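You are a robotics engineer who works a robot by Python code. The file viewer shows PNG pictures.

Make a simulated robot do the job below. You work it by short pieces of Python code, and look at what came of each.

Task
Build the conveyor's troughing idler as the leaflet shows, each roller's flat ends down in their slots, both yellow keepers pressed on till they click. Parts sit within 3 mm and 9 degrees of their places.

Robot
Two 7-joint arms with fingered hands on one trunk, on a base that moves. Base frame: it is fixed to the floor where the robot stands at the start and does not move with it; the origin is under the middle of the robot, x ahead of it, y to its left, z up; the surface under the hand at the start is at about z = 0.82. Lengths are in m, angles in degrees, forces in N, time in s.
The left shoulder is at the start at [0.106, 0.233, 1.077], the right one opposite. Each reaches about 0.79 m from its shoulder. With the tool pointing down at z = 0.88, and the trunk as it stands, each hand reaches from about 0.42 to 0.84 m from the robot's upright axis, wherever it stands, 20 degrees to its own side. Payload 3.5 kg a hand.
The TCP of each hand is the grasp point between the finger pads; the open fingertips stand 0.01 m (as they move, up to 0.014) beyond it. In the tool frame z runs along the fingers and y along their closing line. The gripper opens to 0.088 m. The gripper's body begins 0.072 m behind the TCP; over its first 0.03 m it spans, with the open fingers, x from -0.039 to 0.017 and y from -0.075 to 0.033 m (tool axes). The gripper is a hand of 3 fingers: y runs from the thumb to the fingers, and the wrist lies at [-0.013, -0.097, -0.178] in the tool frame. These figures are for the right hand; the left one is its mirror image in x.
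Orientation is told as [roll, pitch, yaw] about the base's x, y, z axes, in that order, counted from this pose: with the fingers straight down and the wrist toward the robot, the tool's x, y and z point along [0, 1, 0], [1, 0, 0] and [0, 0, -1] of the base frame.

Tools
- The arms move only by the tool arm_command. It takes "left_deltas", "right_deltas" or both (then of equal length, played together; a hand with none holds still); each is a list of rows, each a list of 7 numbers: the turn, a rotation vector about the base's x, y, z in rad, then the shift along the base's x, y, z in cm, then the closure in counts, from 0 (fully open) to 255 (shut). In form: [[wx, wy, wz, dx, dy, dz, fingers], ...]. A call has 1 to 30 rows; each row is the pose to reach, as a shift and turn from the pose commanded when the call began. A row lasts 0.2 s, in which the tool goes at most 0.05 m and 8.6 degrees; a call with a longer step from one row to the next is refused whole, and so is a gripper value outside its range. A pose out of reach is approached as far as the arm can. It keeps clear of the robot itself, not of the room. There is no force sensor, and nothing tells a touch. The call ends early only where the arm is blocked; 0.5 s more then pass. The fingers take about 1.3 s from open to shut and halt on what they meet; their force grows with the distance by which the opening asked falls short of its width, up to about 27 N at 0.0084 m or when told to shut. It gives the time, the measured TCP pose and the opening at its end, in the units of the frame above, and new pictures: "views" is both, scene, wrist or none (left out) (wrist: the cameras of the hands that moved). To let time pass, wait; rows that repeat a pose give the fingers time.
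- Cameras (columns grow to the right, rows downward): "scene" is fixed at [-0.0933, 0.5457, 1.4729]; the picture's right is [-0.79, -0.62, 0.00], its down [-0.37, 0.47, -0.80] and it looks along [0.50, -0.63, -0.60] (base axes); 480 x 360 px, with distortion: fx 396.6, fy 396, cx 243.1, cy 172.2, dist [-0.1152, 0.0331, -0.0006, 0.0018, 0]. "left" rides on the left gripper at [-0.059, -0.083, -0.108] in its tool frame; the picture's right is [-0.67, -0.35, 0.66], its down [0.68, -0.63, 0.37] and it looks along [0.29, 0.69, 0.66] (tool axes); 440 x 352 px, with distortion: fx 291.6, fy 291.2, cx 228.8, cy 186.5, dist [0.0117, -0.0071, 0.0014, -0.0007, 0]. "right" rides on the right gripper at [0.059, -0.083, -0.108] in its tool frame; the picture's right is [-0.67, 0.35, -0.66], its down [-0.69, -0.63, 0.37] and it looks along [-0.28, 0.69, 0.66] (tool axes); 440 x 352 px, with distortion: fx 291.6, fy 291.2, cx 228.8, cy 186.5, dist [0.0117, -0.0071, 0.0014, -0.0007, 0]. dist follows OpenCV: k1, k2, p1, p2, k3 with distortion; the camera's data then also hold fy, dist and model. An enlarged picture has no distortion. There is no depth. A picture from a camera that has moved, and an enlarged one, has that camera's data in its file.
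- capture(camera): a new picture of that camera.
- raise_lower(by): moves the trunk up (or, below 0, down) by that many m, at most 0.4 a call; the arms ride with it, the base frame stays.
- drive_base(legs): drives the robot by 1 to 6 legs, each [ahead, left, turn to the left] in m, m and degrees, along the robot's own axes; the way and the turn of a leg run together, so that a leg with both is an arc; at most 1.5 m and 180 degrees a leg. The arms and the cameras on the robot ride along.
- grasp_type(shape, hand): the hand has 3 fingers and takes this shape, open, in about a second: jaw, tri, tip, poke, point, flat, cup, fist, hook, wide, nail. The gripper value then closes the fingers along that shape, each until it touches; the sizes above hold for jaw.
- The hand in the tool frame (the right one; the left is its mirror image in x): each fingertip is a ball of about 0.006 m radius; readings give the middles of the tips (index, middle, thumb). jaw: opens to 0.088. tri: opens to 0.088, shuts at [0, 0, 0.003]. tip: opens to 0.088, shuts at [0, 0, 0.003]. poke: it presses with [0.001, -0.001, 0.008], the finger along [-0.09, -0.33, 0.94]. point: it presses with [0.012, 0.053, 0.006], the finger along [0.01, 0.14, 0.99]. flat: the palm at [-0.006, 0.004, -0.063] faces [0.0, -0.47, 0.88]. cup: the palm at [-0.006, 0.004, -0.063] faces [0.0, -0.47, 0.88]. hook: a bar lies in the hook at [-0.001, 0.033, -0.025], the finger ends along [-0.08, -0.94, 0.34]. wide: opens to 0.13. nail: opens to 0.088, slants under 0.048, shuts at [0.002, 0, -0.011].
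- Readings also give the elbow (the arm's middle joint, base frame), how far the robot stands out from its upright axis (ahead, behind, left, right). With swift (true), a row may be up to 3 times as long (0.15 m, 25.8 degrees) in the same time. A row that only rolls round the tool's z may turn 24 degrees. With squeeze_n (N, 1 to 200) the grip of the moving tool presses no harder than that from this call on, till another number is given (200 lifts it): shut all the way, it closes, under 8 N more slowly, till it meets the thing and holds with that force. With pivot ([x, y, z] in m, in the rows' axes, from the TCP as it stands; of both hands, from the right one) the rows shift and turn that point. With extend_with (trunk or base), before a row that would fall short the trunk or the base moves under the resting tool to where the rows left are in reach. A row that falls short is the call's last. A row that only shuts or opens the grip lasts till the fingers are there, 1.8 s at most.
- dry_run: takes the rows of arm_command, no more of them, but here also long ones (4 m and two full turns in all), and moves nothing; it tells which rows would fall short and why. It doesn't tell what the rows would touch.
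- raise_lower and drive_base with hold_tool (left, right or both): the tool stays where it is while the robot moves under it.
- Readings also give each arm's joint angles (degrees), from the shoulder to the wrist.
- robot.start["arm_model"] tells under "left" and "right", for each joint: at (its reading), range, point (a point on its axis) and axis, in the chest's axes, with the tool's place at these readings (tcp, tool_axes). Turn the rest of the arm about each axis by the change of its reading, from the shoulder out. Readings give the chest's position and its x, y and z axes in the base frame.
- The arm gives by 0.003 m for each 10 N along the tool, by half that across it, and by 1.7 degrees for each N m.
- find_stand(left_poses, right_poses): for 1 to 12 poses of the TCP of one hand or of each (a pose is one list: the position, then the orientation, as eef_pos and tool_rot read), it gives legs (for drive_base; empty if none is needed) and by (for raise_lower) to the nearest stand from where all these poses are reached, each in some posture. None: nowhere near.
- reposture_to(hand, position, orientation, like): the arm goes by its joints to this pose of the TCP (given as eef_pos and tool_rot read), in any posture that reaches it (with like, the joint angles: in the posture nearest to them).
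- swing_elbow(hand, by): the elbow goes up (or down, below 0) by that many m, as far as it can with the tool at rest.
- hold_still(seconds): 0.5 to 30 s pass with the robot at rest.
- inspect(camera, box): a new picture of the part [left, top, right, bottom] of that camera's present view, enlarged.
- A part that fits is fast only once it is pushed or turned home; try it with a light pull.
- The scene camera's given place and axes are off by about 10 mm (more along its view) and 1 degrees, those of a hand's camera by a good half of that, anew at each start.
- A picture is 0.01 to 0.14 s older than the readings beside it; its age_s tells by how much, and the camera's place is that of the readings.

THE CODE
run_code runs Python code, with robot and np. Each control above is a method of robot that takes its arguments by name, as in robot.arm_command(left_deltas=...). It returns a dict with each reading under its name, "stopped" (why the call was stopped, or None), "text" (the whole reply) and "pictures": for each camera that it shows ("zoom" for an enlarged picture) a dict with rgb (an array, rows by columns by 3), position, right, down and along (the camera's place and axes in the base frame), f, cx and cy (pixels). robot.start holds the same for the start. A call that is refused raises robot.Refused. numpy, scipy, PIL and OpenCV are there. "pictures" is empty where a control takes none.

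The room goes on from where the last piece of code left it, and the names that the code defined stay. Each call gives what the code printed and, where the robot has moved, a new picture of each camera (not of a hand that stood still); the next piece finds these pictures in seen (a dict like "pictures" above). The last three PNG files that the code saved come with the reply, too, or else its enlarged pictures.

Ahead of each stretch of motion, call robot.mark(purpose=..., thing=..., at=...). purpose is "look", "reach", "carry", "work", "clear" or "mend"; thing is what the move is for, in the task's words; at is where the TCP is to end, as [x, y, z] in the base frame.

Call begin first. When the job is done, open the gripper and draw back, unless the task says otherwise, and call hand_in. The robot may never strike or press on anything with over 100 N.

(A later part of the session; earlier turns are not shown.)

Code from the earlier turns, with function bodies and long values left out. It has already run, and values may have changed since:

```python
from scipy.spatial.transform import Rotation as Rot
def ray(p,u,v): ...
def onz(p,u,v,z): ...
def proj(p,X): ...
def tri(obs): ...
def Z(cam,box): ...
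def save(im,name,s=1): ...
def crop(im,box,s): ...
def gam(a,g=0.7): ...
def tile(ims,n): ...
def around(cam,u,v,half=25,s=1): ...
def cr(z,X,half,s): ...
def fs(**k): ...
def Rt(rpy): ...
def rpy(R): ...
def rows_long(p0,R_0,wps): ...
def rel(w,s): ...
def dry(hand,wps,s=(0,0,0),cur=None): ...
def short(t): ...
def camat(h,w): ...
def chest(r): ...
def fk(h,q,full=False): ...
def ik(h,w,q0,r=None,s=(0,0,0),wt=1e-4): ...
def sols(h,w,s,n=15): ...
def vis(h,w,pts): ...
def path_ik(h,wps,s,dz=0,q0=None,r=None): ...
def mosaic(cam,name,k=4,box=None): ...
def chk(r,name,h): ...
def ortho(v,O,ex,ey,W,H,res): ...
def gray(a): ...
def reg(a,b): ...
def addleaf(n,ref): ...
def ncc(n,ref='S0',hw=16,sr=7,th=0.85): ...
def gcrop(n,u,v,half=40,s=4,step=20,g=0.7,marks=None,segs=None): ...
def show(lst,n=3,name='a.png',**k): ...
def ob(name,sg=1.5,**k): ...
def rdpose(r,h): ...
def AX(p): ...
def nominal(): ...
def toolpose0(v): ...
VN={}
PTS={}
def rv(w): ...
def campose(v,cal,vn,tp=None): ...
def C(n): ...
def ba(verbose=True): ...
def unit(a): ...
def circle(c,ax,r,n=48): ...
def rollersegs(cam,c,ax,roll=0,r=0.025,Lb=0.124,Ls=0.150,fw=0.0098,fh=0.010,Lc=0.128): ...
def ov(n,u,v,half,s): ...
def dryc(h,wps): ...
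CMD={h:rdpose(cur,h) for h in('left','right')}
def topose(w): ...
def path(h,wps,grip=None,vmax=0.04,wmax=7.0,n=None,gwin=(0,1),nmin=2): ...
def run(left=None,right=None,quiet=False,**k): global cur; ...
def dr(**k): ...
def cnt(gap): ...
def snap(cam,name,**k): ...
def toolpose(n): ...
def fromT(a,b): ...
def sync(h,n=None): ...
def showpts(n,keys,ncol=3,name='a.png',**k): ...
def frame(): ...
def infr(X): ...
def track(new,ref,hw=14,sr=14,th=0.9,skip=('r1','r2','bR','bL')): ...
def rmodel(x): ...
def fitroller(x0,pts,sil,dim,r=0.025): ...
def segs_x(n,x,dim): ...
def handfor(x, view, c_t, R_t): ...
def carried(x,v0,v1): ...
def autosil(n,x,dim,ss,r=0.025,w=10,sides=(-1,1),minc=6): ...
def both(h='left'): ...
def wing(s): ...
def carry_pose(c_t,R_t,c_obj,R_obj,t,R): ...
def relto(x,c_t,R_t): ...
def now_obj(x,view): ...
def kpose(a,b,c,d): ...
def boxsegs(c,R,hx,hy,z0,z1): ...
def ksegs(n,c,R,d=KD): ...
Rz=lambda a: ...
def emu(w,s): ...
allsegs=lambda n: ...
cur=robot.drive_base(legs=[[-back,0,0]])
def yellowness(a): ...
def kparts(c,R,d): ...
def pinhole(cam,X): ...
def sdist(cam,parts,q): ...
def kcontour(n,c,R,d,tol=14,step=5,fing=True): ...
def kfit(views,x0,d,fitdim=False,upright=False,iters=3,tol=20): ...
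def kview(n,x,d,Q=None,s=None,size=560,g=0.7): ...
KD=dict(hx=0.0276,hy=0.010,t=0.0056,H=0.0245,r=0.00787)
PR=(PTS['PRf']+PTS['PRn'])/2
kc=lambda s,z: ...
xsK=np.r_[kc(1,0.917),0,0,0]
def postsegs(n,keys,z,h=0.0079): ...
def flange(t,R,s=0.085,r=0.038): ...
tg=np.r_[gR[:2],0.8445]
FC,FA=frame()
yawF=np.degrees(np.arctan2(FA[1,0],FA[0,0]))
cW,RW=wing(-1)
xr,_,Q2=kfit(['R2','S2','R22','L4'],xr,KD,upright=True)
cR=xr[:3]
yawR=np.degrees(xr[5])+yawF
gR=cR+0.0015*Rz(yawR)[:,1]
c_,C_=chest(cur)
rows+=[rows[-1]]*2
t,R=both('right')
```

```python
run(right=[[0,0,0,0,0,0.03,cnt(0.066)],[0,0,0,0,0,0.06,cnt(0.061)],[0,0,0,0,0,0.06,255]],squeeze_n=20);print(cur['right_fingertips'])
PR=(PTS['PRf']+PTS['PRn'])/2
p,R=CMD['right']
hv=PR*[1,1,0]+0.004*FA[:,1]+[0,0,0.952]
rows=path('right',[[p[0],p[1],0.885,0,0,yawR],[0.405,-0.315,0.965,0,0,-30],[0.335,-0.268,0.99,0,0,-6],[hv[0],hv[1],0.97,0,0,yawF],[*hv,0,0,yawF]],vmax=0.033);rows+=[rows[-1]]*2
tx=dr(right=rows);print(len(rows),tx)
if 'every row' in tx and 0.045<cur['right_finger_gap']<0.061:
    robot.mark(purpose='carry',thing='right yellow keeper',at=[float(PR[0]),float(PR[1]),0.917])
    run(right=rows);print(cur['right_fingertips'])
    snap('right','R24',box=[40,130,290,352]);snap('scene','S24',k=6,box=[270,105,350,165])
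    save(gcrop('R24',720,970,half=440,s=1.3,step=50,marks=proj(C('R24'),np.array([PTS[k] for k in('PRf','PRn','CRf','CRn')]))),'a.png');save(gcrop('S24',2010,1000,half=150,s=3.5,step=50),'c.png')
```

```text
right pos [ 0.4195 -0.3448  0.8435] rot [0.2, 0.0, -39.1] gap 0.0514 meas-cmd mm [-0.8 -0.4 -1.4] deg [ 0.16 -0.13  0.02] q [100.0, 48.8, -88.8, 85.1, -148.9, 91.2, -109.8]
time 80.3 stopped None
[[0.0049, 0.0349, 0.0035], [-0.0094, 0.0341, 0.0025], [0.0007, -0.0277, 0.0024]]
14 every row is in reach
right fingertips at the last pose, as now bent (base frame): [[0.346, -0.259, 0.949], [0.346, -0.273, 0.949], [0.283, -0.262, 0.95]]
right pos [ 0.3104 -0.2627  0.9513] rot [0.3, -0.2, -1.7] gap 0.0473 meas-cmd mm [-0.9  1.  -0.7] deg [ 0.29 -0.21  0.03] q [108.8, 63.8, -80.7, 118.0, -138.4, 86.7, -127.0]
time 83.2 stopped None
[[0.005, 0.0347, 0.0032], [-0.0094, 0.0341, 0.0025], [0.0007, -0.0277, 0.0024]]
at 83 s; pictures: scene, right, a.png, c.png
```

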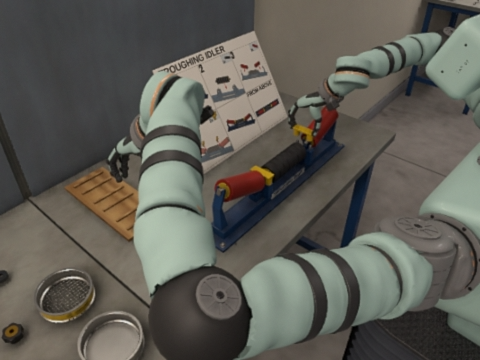

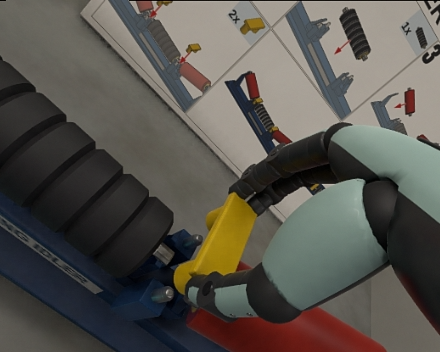

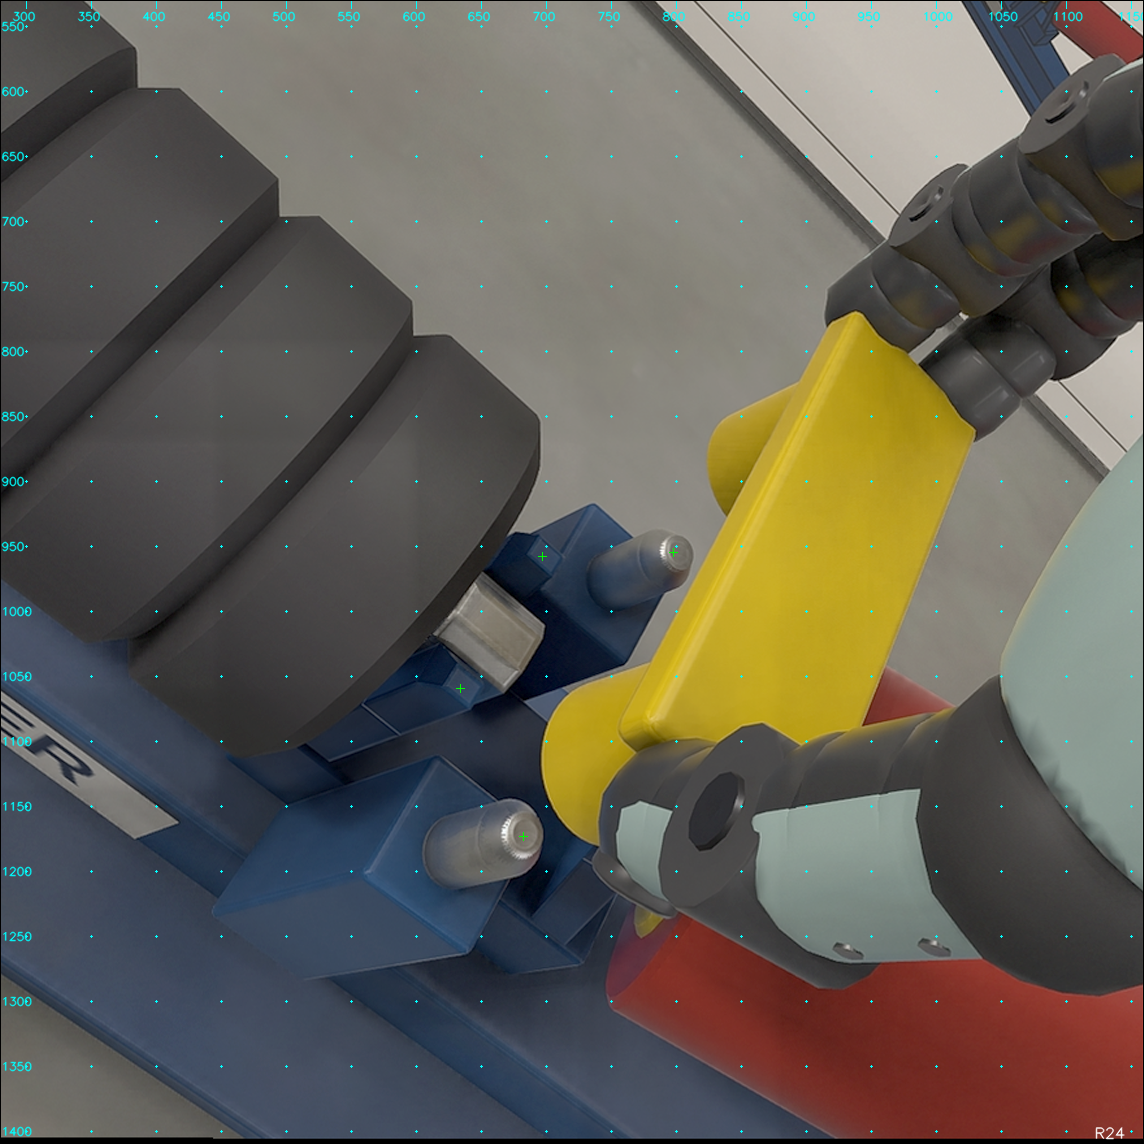

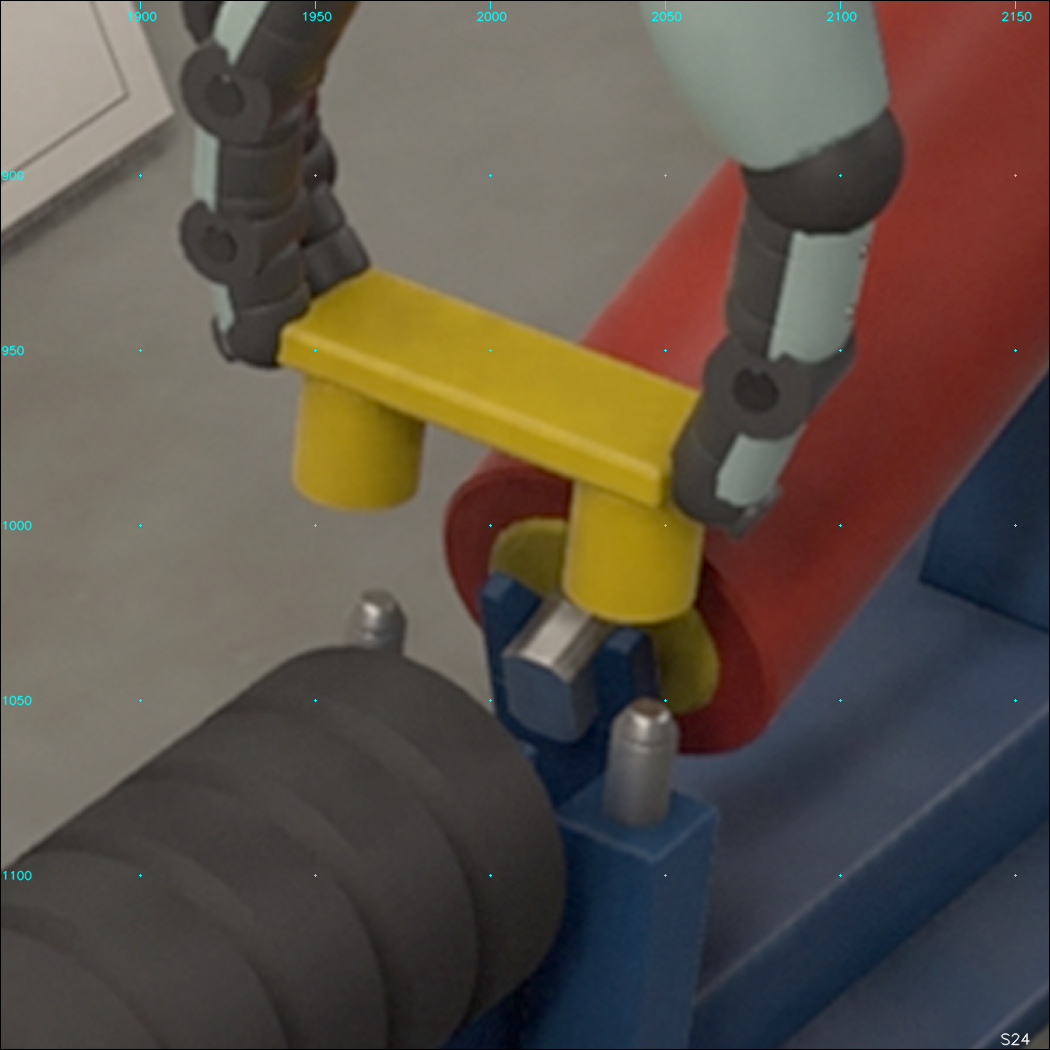

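```python
showpts('R24',['PRf','PRn','CRf','CRn'],ncol=4,half=30,s=6,name='b.png',g=0.6,step=10)
t,R=toolpose('R24')
xk24,_,Q=kfit(['R24','S24'],np.r_[t+[0.003,-0.001,0.001],0,0,0],KD,tol=30,iters=4)
save(tile([kview(n,xk24,KD,Q) for n in Q],3),'a.png')
```

```text
PRf [797.4 954.5]
PRn [ 682.  1173.1]
CRf [696.9 958.1]
CRn [ 634.2 1058.9]
n {'R24': 118, 'S24': 55} med res 0.135 centre [  3.3 -89.  950.4] rot [ 0.56 -0.56  0.13]
at 83 s; pictures: b.png, a.png
```

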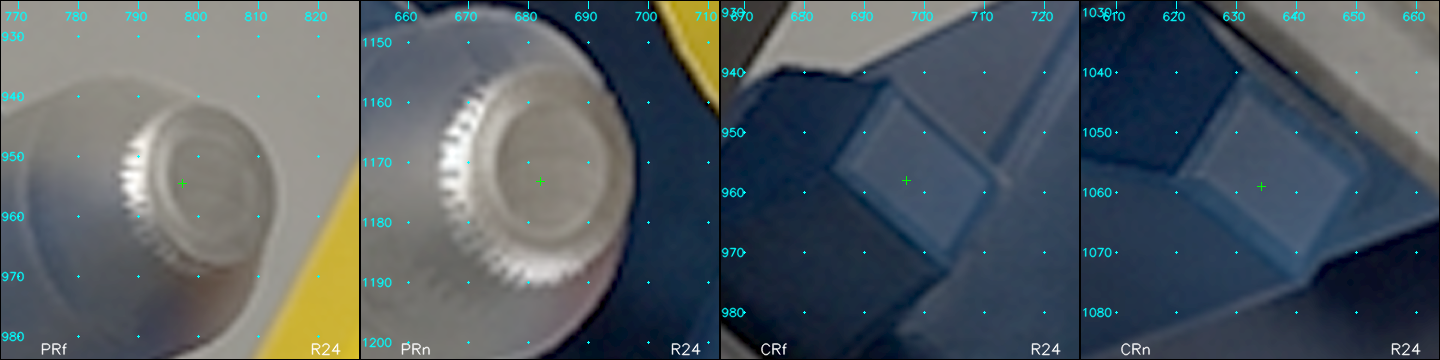

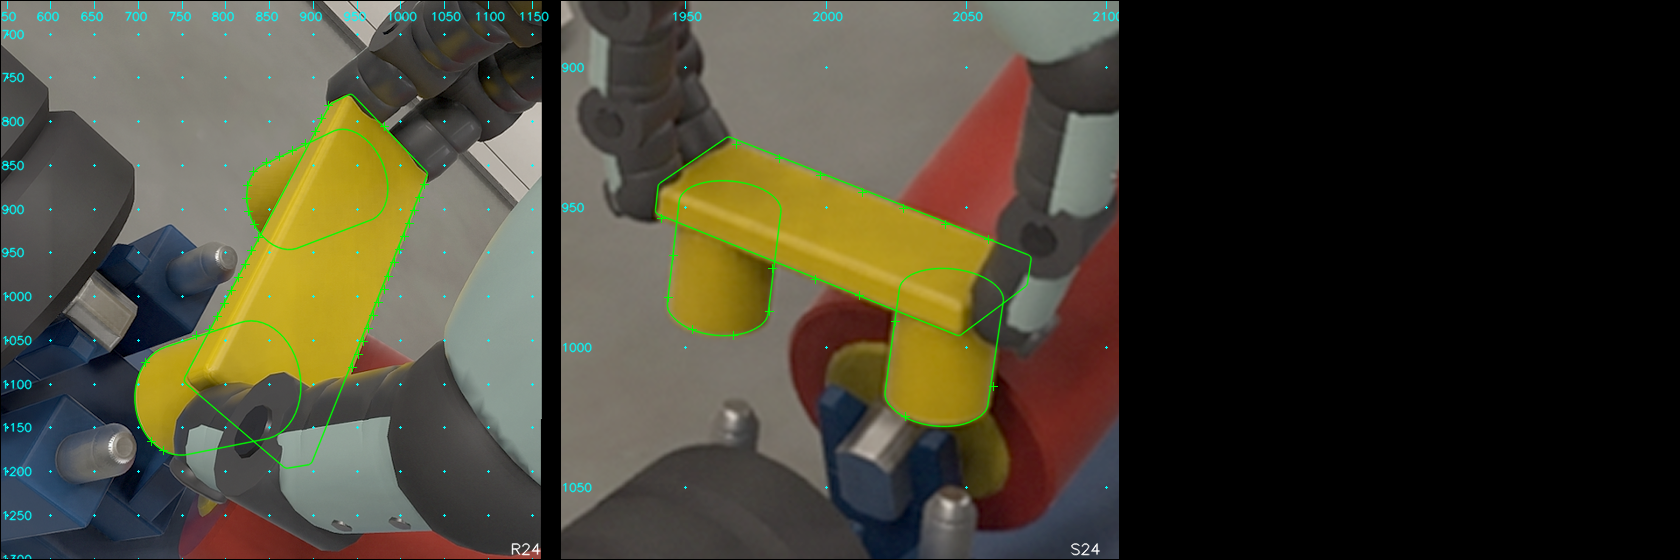

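```python
ob('PRf',R24=(802,954.5));ob('PRn',R24=(684,1171.5));ob('CRf',R24=(699,957));ob('CRn',R24=(636,1058))
ba(False);print((VN['R24'][:3]*1e3).round(1),np.degrees(VN['R24'][3:]).round(2))
FC,FA=frame();yawF=np.degrees(np.arctan2(FA[1,0],FA[0,0]))
for k_ in('PRf','PRn'):print(k_,infr(PTS[k_]))
xk24,_,Q=kfit(['R24','S24'],xk24,KD,tol=20,iters=3)
sync('right','R24')
w1=handfor(xk24,'R24',kc(-1,0.9355),FA)
rows=path('right',[w1],vmax=0.007,wmax=2);rows+=[rows[-1]]*2
run(right=rows)
snap('right','R25',box=[110,170,280,330]);snap('scene','S25',k=6,box=[270,110,350,168])
xx=carried(xk24,'R24','R25');print(infr(xx[:3]),np.degrees(xx[3:]))
xh=np.r_[kc(-1,xx[2]),0,0,0]
save(tile([kview('R25',xx,KD,size=700),kview('S25',xh,KD,size=700)],2),'a.png')
showpts('R25',['CRf','CRn'],ncol=4,half=30,s=6,name='b.png',g=0.6,step=10)
```

```text
scene [12.1 -1.5  7. ] [-0.07  0.69 -0.14] sd [1.3 1.6 0.9] [0.09 0.07 0.05]
left [8.3 9.9 9.5] [-0.28  0.66  0.31] sd [0.4 0.4 0.5] [0.08 0.08 0.07]
right [ 2.  -0.9  1.4] [ 0.13  0.53 -0.17] sd [0.4 0.4 0.4] [0.05 0.06 0.05]
[-0.1  0.1 -0.2] [0.   0.01 0.01]
PRf [ 20.4 -91.9 907.8]
PRn [-19.9 -92.2 908.6]
n {'R24': 118, 'S24': 55} med res 0.104 centre [  3.  -88.7 950.5] rot [ 0.57 -0.28  0.02] 
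right pos [ 0.308  -0.2658  0.9362] rot [-0.5, 0.1, -1.7] gap 0.0473 meas-cmd mm [ 0.3 -0.1  0.2] deg [-0.19 -0.02  0.01] q [107.5, 63.9, -81.8, 118.9, -140.3, 86.1, -126.0]
time 84.5 stopped None
[  1.4 -93.4 935.8] [-0.1948 -0.0428  0.0583]
CRf [734.3 900.2]
CRn [ 670.3 1002.7]
at 85 s; pictures: scene, right, a.png, b.png
```

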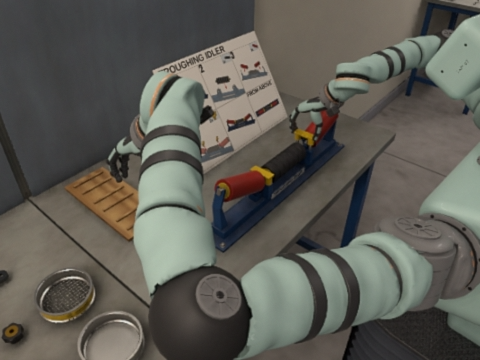

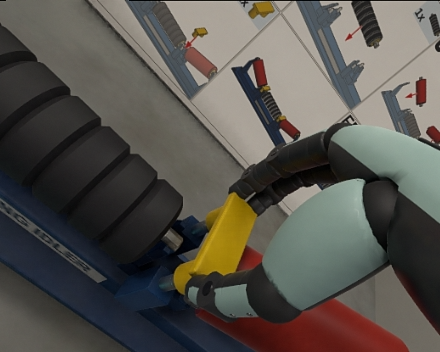

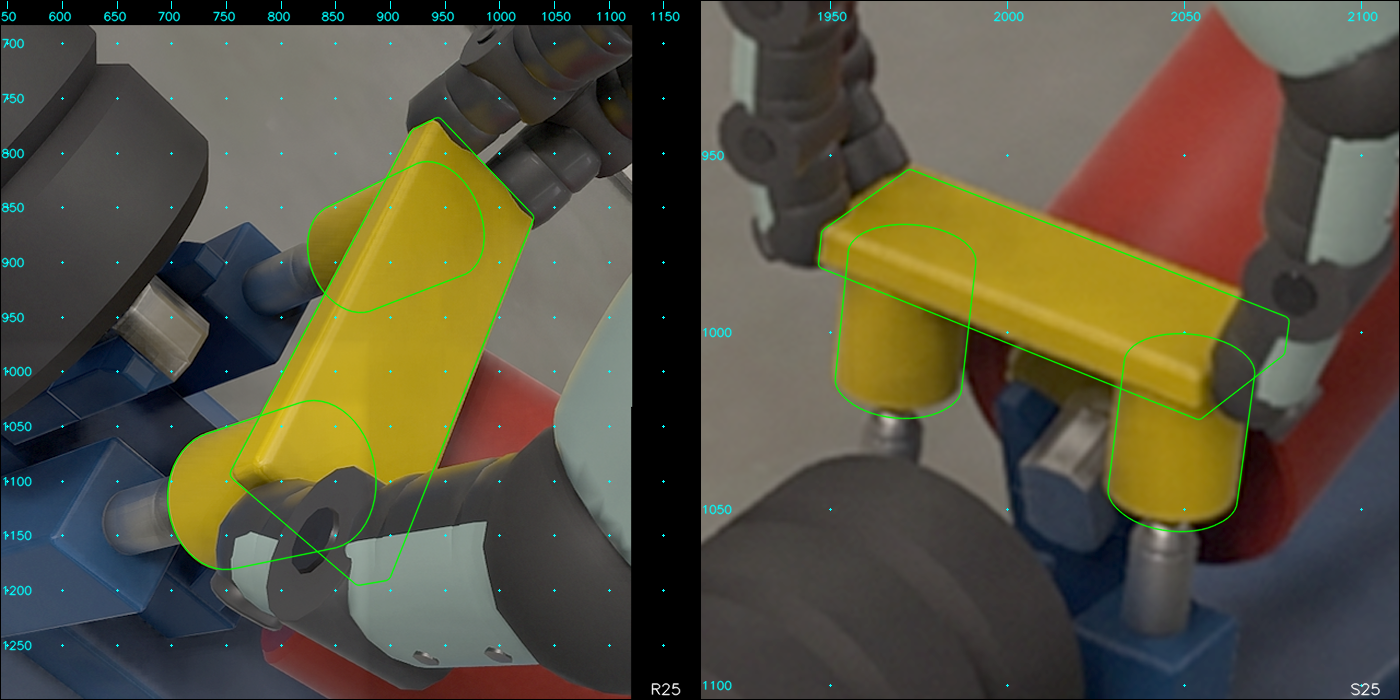

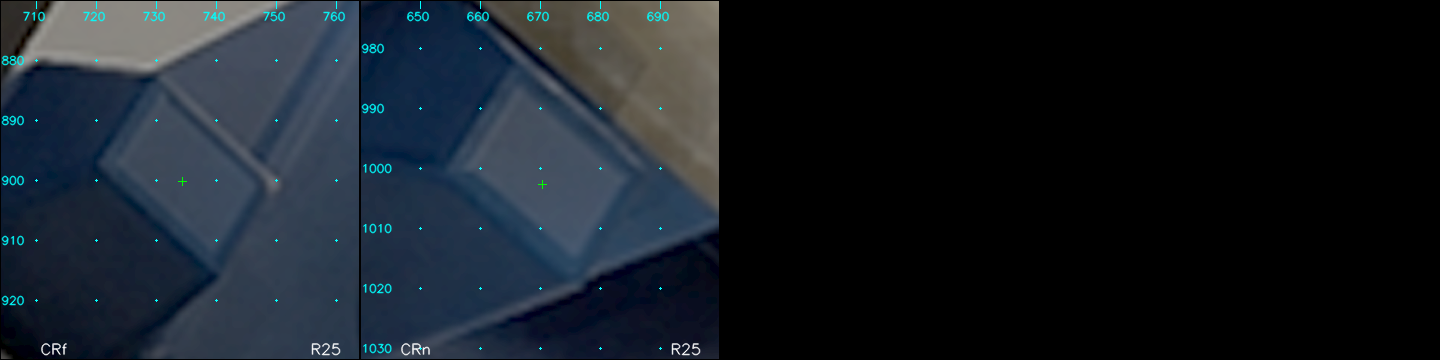

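```python
ob('CRf',R25=(735,899));ob('CRn',R25=(671,1000.5));ba(False)
FC,FA=frame()
xk25,_,Q=kfit(['R25','S25'],xx,KD,tol=20,iters=3)
e=(xk25[:3]-kc(-1,0))@FA;print(e)
p,R=CMD['right'];dxy=FA@[-0.85*e[0],-0.85*e[1],0]
dz=0.917-xk25[2]
rows=path('right',[(p+dxy+[0,0,-0.001],R)],n=2)
rows+=[[0,0,0,dxy[0]*100,dxy[1]*100,z*100,255] for z in (-0.002,-0.005,-0.009,-0.013,dz+0.001,dz-0.001,dz-0.001)]
robot.mark(purpose='work',thing='right yellow keeper',at=[float(PR[0]),float(PR[1]),0.917])
if np.hypot(*e[:2])<0.003:
    run(right=rows);print(cur['right_fingertips'])
    snap('right','R26',box=[110,170,280,330]);snap('scene','S26',k=6,box=[270,110,350,168])
    xsKR=np.r_[kc(-1,0.917),0,0,0]
    xx=carried(xk25,'R25','R26');print(infr(xx[:3]),np.degrees(xx[3:]))
    save(tile([kview('R26',xsKR,KD,size=700),kview('S26',xsKR,KD,size=700)],2),'a.png')
```

```text
scene [12.1 -1.4  7. ] [-0.06  0.69 -0.14] sd [1.3 1.6 0.9] [0.09 0.07 0.05]
left [8.3 9.9 9.5] [-0.27  0.66  0.31] sd [0.4 0.4 0.5] [0.08 0.08 0.07]
right [ 2.1 -1.   1.5] [ 0.13  0.53 -0.17] sd [0.4 0.4 0.4] [0.05 0.05 0.05]
n {'R25': 99, 'S25': 31} med res 0.129 centre [  1.2 -93.5 935.8] rot [-0.02  0.02 -0.06] 
[ 0.0012 -0.0015  0.9358]
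right pos [ 0.3064 -0.2645  0.9181] rot [-0.5, 0.0, -2.0] gap 0.0468 meas-cmd mm [-0.3 -0.1  2. ] deg [-0.2  -0.12 -0.29] q [105.7, 63.0, -82.9, 119.6, -143.0, 85.4, -123.7]
time 86.6 stopped None
[[0.005, 0.0347, 0.0032], [-0.0094, 0.0341, 0.0025], [0.0007, -0.0277, 0.0024]]
[ -1.2 -90.9 917.4] [-0.0137 -0.0112 -0.2851]
at 87 s; pictures: scene, right, a.png
```

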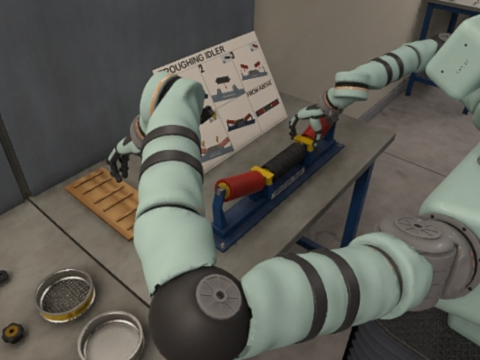

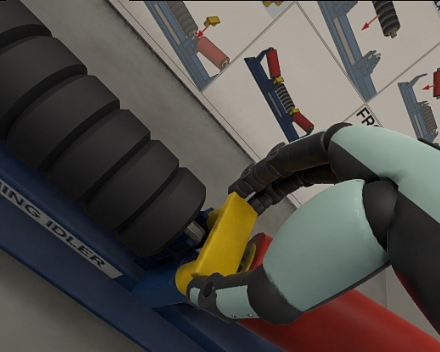

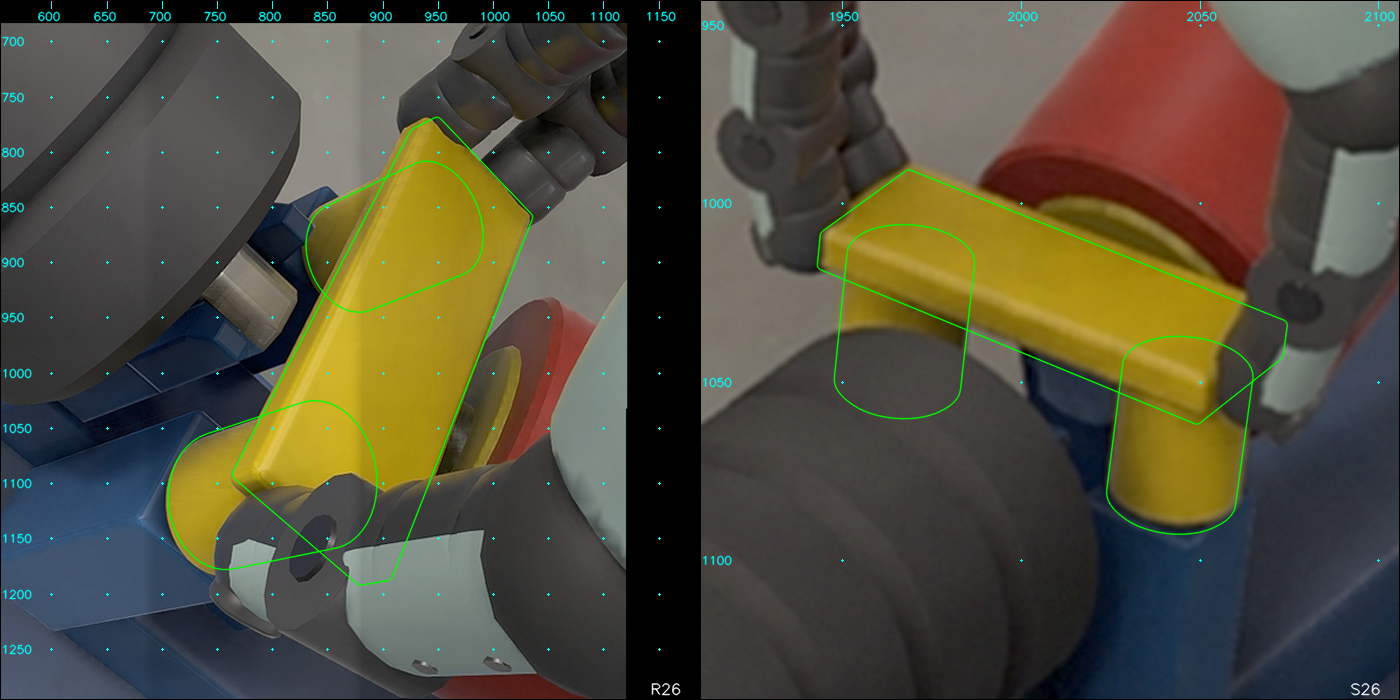

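```python
p,R=CMD['right']
rows=path('right',[(p+[0,0,-0.007],R)],n=4);rows+=[rows[-1]]*2
run(right=rows);print(cur['right_fingertips'],both('right')[0])
snap('right','R27',box=[140,180,260,310]);snap('scene','S27',k=6,box=[270,110,350,168])
save(tile([kview('R27',xsKR,KD,size=700),kview('S27',xsKR,KD,size=700)],2),'a.png')
```

```text
right pos [ 0.3071 -0.2667  0.9156] rot [-0.4, -0.3, -1.7] gap 0.0467 meas-cmd mm [ 0.4 -2.3  6.5] deg [-0.11 -0.43  0.01] q [105.2, 62.9, -83.1, 119.4, -143.7, 84.9, -123.4]
time 87.9 stopped None
[[0.005, 0.0347, 0.0032], [-0.0094, 0.0341, 0.0025], [0.0007, -0.0277, 0.0024]] [ 0.3073 -0.2653  0.9155]
at 88 s; pictures: scene, a.png
```

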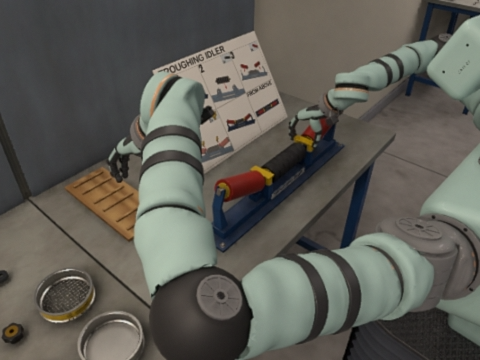

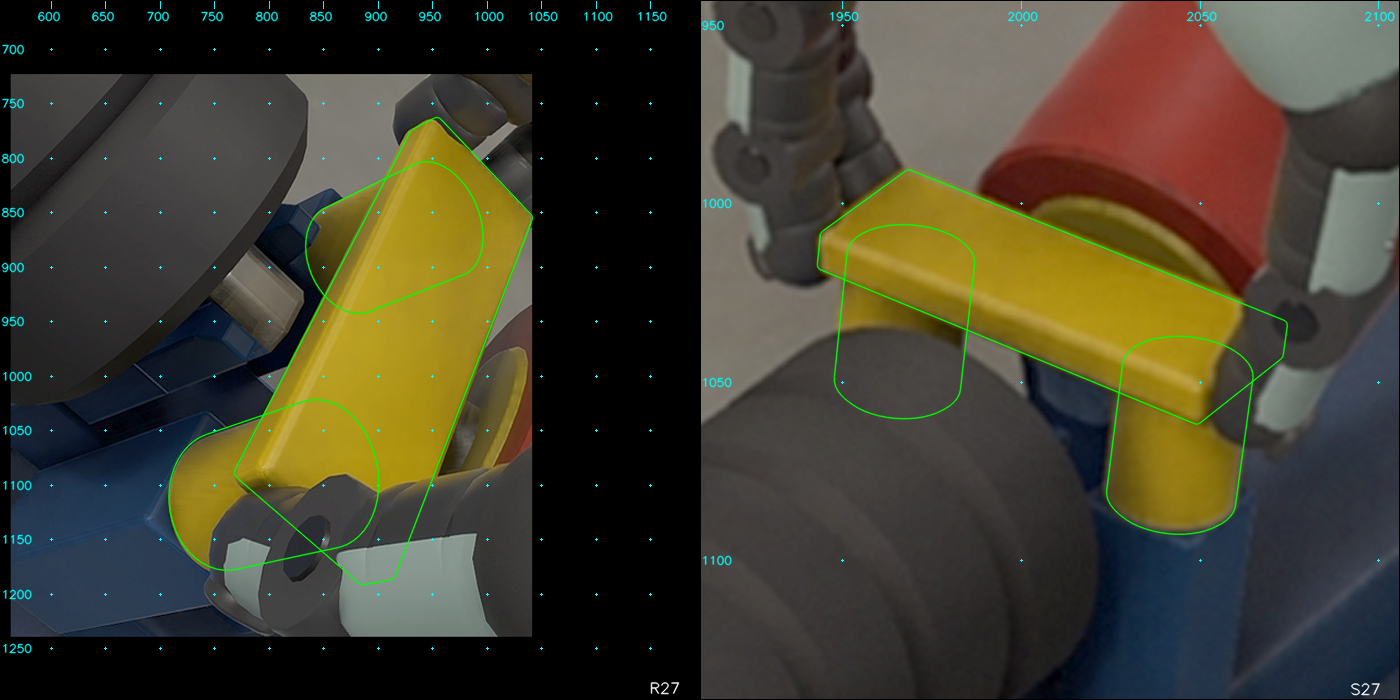

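```python
p,R=CMD['right']
rows=path('right',[(np.array([p[0],p[1],0.9215]),R)],n=5);rows+=[rows[-1]]*2
run(right=rows);print(cur['right_fingertips'],both('right')[0])
snap('right','R28',box=[140,180,260,310]);snap('scene','S28',k=6,box=[270,110,350,168])
save(tile([kview('R28',xsKR,KD,size=700),kview('S28',xsKR,KD,size=700)],2),'a.png')
save(tile([gcrop(n,2040,1070,half=35,s=7,step=10) for n in('S26','S27','S28')]+[gcrop(n,1965,1005,half=35,s=7,step=10) for n in('S26','S27','S28')],3),'b.png')
```

```text
right pos [ 0.3078 -0.2656  0.9225] rot [-0.5, 0.0, -1.7] gap 0.0464 meas-cmd mm [ 1.1 -1.2  1. ] deg [-0.2  -0.12  0.01] q [106.3, 63.3, -82.7, 119.6, -142.3, 85.6, -124.2]
time 89.6 stopped None
[[0.005, 0.0347, 0.0032], [-0.0094, 0.0341, 0.0025], [0.0007, -0.0277, 0.0024]] [ 0.3076 -0.2654  0.9223]
at 90 s; pictures: scene, right, a.png, b.png
```

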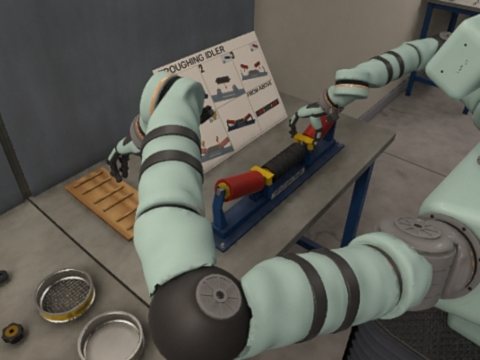

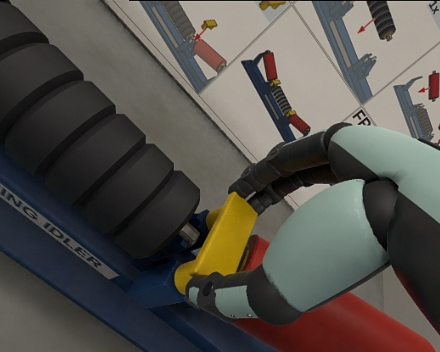

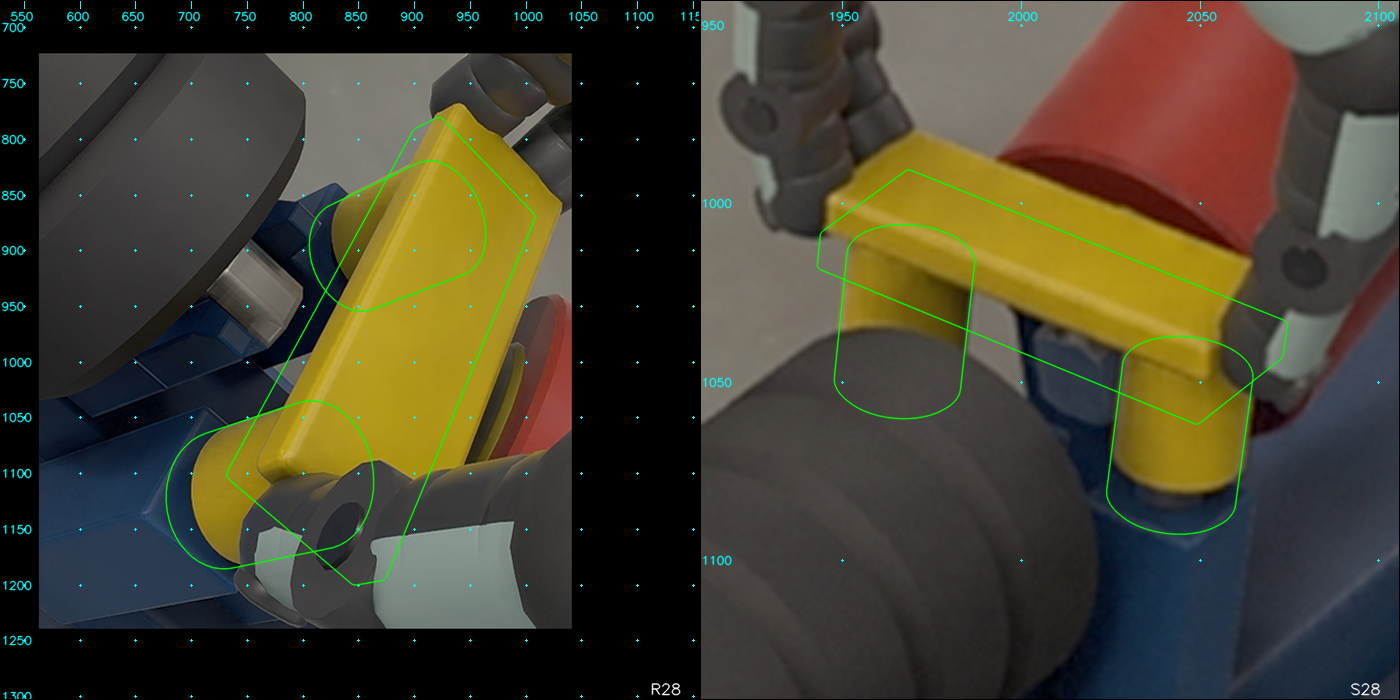

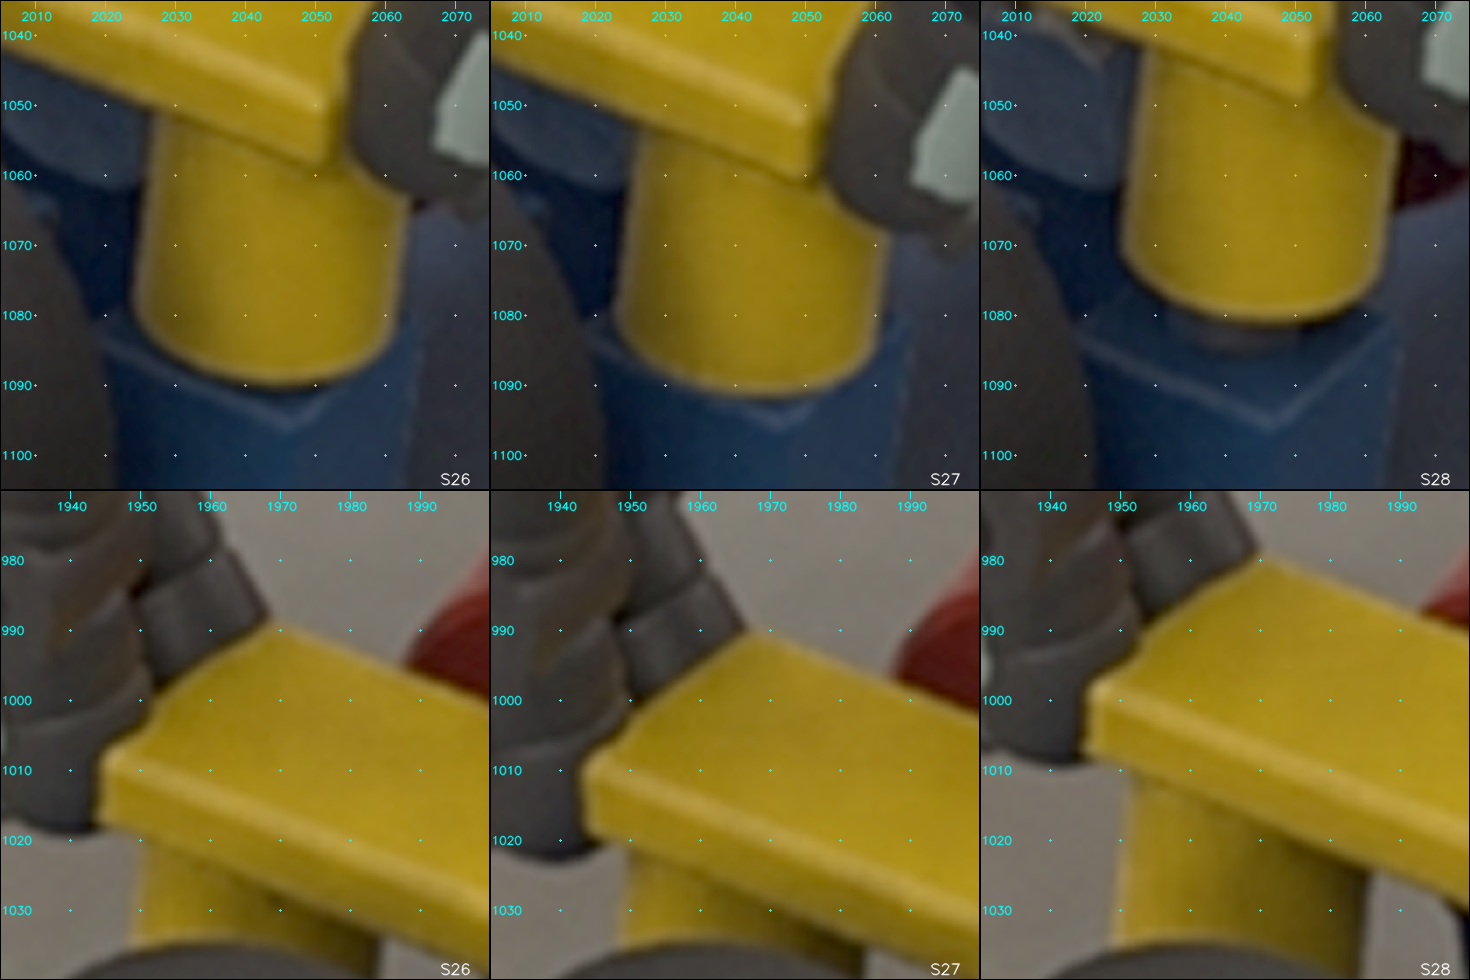

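```python
robot.mark(purpose='mend',thing='right yellow keeper',at=[float(PR[0]),float(PR[1]),0.917])
p,R=CMD['right']
rows=path('right',[(p+[0,0,0.013],R)],vmax=0.007);rows+=[rows[-1]]
run(right=rows,squeeze_n=27)
snap('right','R29',box=[110,170,280,330]);snap('scene','S29',k=6,box=[270,110,350,168])
showpts('R29',['CRf','CRn'],ncol=4,half=30,s=6,name='b.png',g=0.6,step=10)
xx=carried(xk25,'R25','R29');print(infr(xx[:3]),np.degrees(xx[3:]))
xk29,_,Q=kfit(['R29','S29'],xx,KD,tol=20,iters=3)
save(tile([kview('R29',xk29,KD,size=700),kview('S29',np.r_[kc(-1,xk29[2]),0,0,0],KD,size=700)],2),'a.png')
```

```text
right pos [ 0.3069 -0.266   0.9353] rot [-0.5, 0.2, -1.7] gap 0.0449 meas-cmd mm [ 0.2 -1.6  0.8] deg [-0.19  0.08  0.02] q [107.7, 63.7, -82.0, 119.1, -140.3, 86.4, -125.6]
time 90.6 stopped None
CRf [751.2 899.6]
CRn [ 688.8 1001.5]
[  0.1 -91.6 934.8] [-0.0512  0.1237 -0.0968]
n {'R29': 86, 'S29': 27} med res 0.087 centre [ -0.4 -90.8 935.5] rot [-0.66  0.34 -2.08]
at 91 s; pictures: scene, right, b.png, a.png
```

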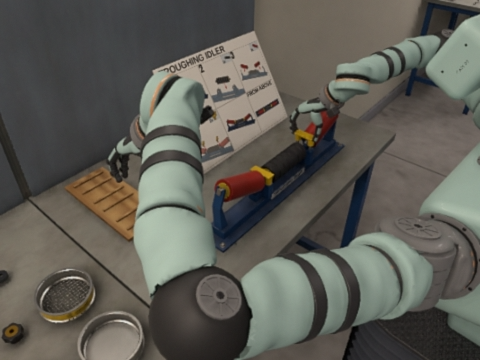

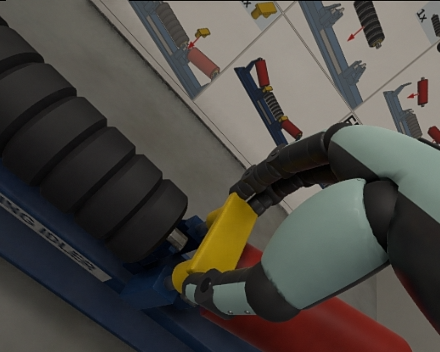

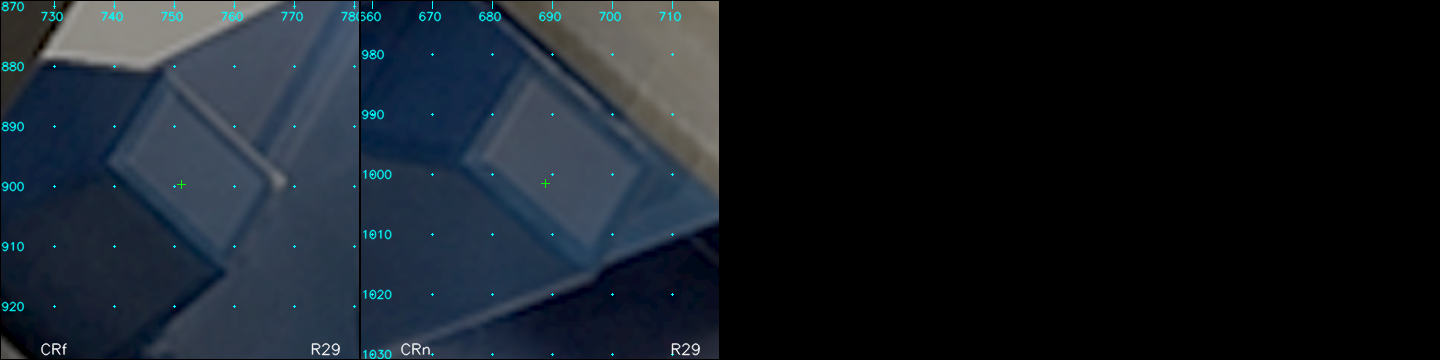

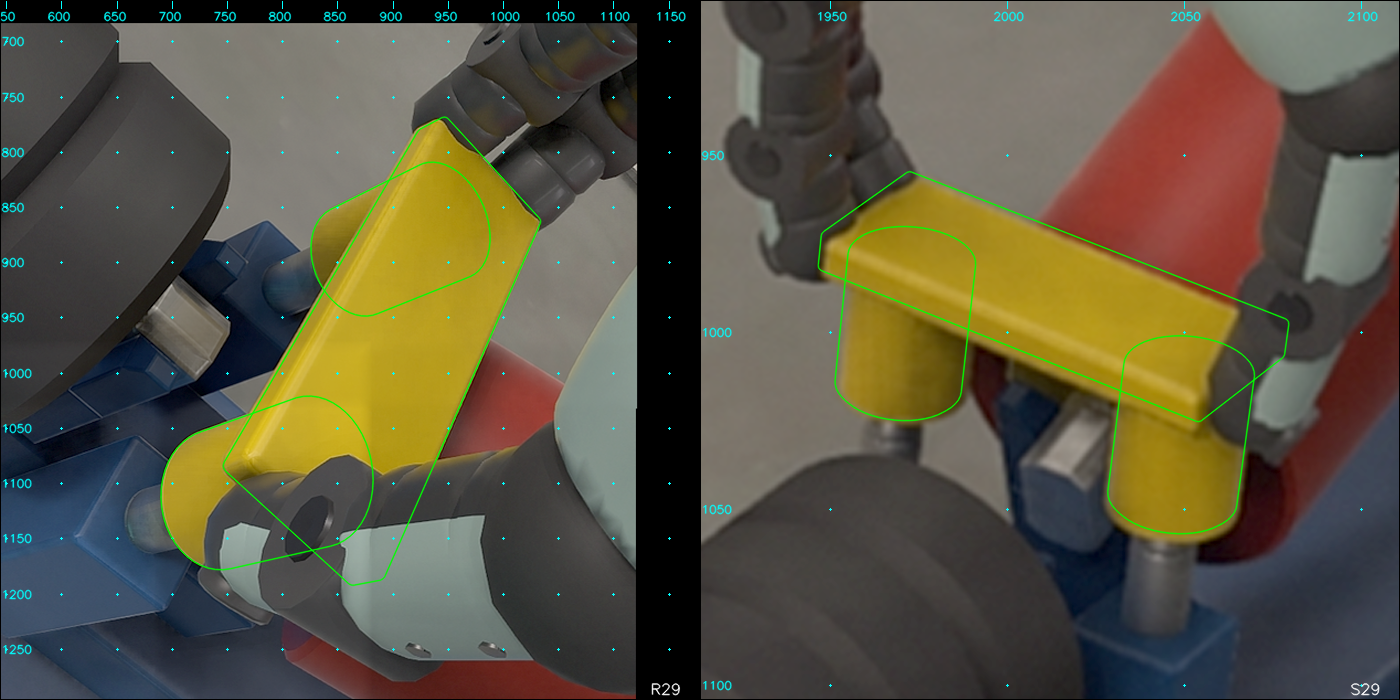

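```python
print(cur['right_fingertips'])
ob('CRf',R29=(753,897));ob('CRn',R29=(690.5,998.5));ba(False)
FC,FA=frame()
xk29,_,Q=kfit(['R29','S29'],xk29,KD,tol=20,iters=3)
c,R=rmodel(xk29);print('socket mouths',[infr(c+R@[s*0.02,0,-KD['H']]) for s in(1,-1)],infr(PTS['PRf']),infr(PTS['PRn']))
print(toolpose('R29')[0],CMD['right'][0])
```

```text
[[0.0039, 0.0337, 0.0027], [-0.0091, 0.0338, 0.003], [0.0021, -0.0281, 0.0039]]
scene [12.  -1.4  7. ] [-0.06  0.69 -0.13] sd [1.3 1.6 0.9] [0.09 0.07 0.05]
left [8.3 9.9 9.5] [-0.27  0.66  0.31] sd [0.4 0.4 0.5] [0.08 0.08 0.07]
right [ 2.  -1.1  1.5] [ 0.13  0.54 -0.16] sd [0.4 0.4 0.4] [0.05 0.05 0.05]
n {'R29': 86, 'S29': 27} med res 0.065 centre [ -0.8 -90.7 935.5] rot [-0.88  0.24 -2.04] 
socket mouths [array([ 19.1, -91.8, 910.9]), array([-20.9, -90.4, 911.1])] [ 20.4 -91.9 907.8] [-19.9 -92.2 908.6]
[ 0.3075 -0.2654  0.9351] [ 0.3067 -0.2644  0.9345]
at 91 s; pictures: none, as the robot has not moved
```

```python
t0,R_0=toolpose('R29');w=handfor(xk29,'R29',kc(-1,xk29[2]),FA)
d=(w[0]-t0);d[2]=0;wv=Rot.from_matrix(w[1]@R_0.T).as_rotvec();print(d,np.degrees(wv))
row=lambda f,z:[*map(float,wv*f),float(d[0]*100*f),float(d[1]*100*f),z*100,255]
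rows=[row(0.6,0),row(1,-0.0005),row(1,-0.002)]+[row(1,z) for z in(-0.005,-0.009,-0.013,-0.017,-0.0205,-0.024,-0.027,-0.0295,-0.0305,-0.0305,-0.0305)]
robot.mark(purpose='work',thing='right yellow keeper',at=[float(PR[0]),float(PR[1]),0.917])
run(right=rows);print(cur['right_fingertips'],both('right')[0])
snap('right','R30',box=[140,180,260,310]);snap('scene','S30',k=6,box=[270,110,350,168])
save(tile([kview('R30',xsKR,KD,size=700),kview('S30',xsKR,KD,size=700)],2),'a.png')
save(tile([gcrop(n,2040,1070,half=35,s=7,step=10) for n in('S26','S27','S30')]+[gcrop(n,1965,1005,half=35,s=7,step=10) for n in('S26','S27','S30')],3),'b.png')
```

```text
[ 0.0007 -0.0014  0.    ] [ 0.8679 -0.2701  2.0402]
right pos [ 0.3075 -0.2651  0.9136] rot [0.4, -0.6, 0.0] gap 0.0439 meas-cmd mm [0.1 0.7 9.6] deg [-0.16 -0.47 -0.33] q [104.0, 63.7, -82.5, 119.7, -143.2, 82.4, -124.0]
time 93.5 stopped None
[[0.0054, 0.0342, 0.0034], [-0.0093, 0.0345, 0.0033], [-0.0001, -0.0281, 0.0022]] [ 0.3077 -0.2649  0.9138]
at 94 s; pictures: scene, right, a.png, b.png
```

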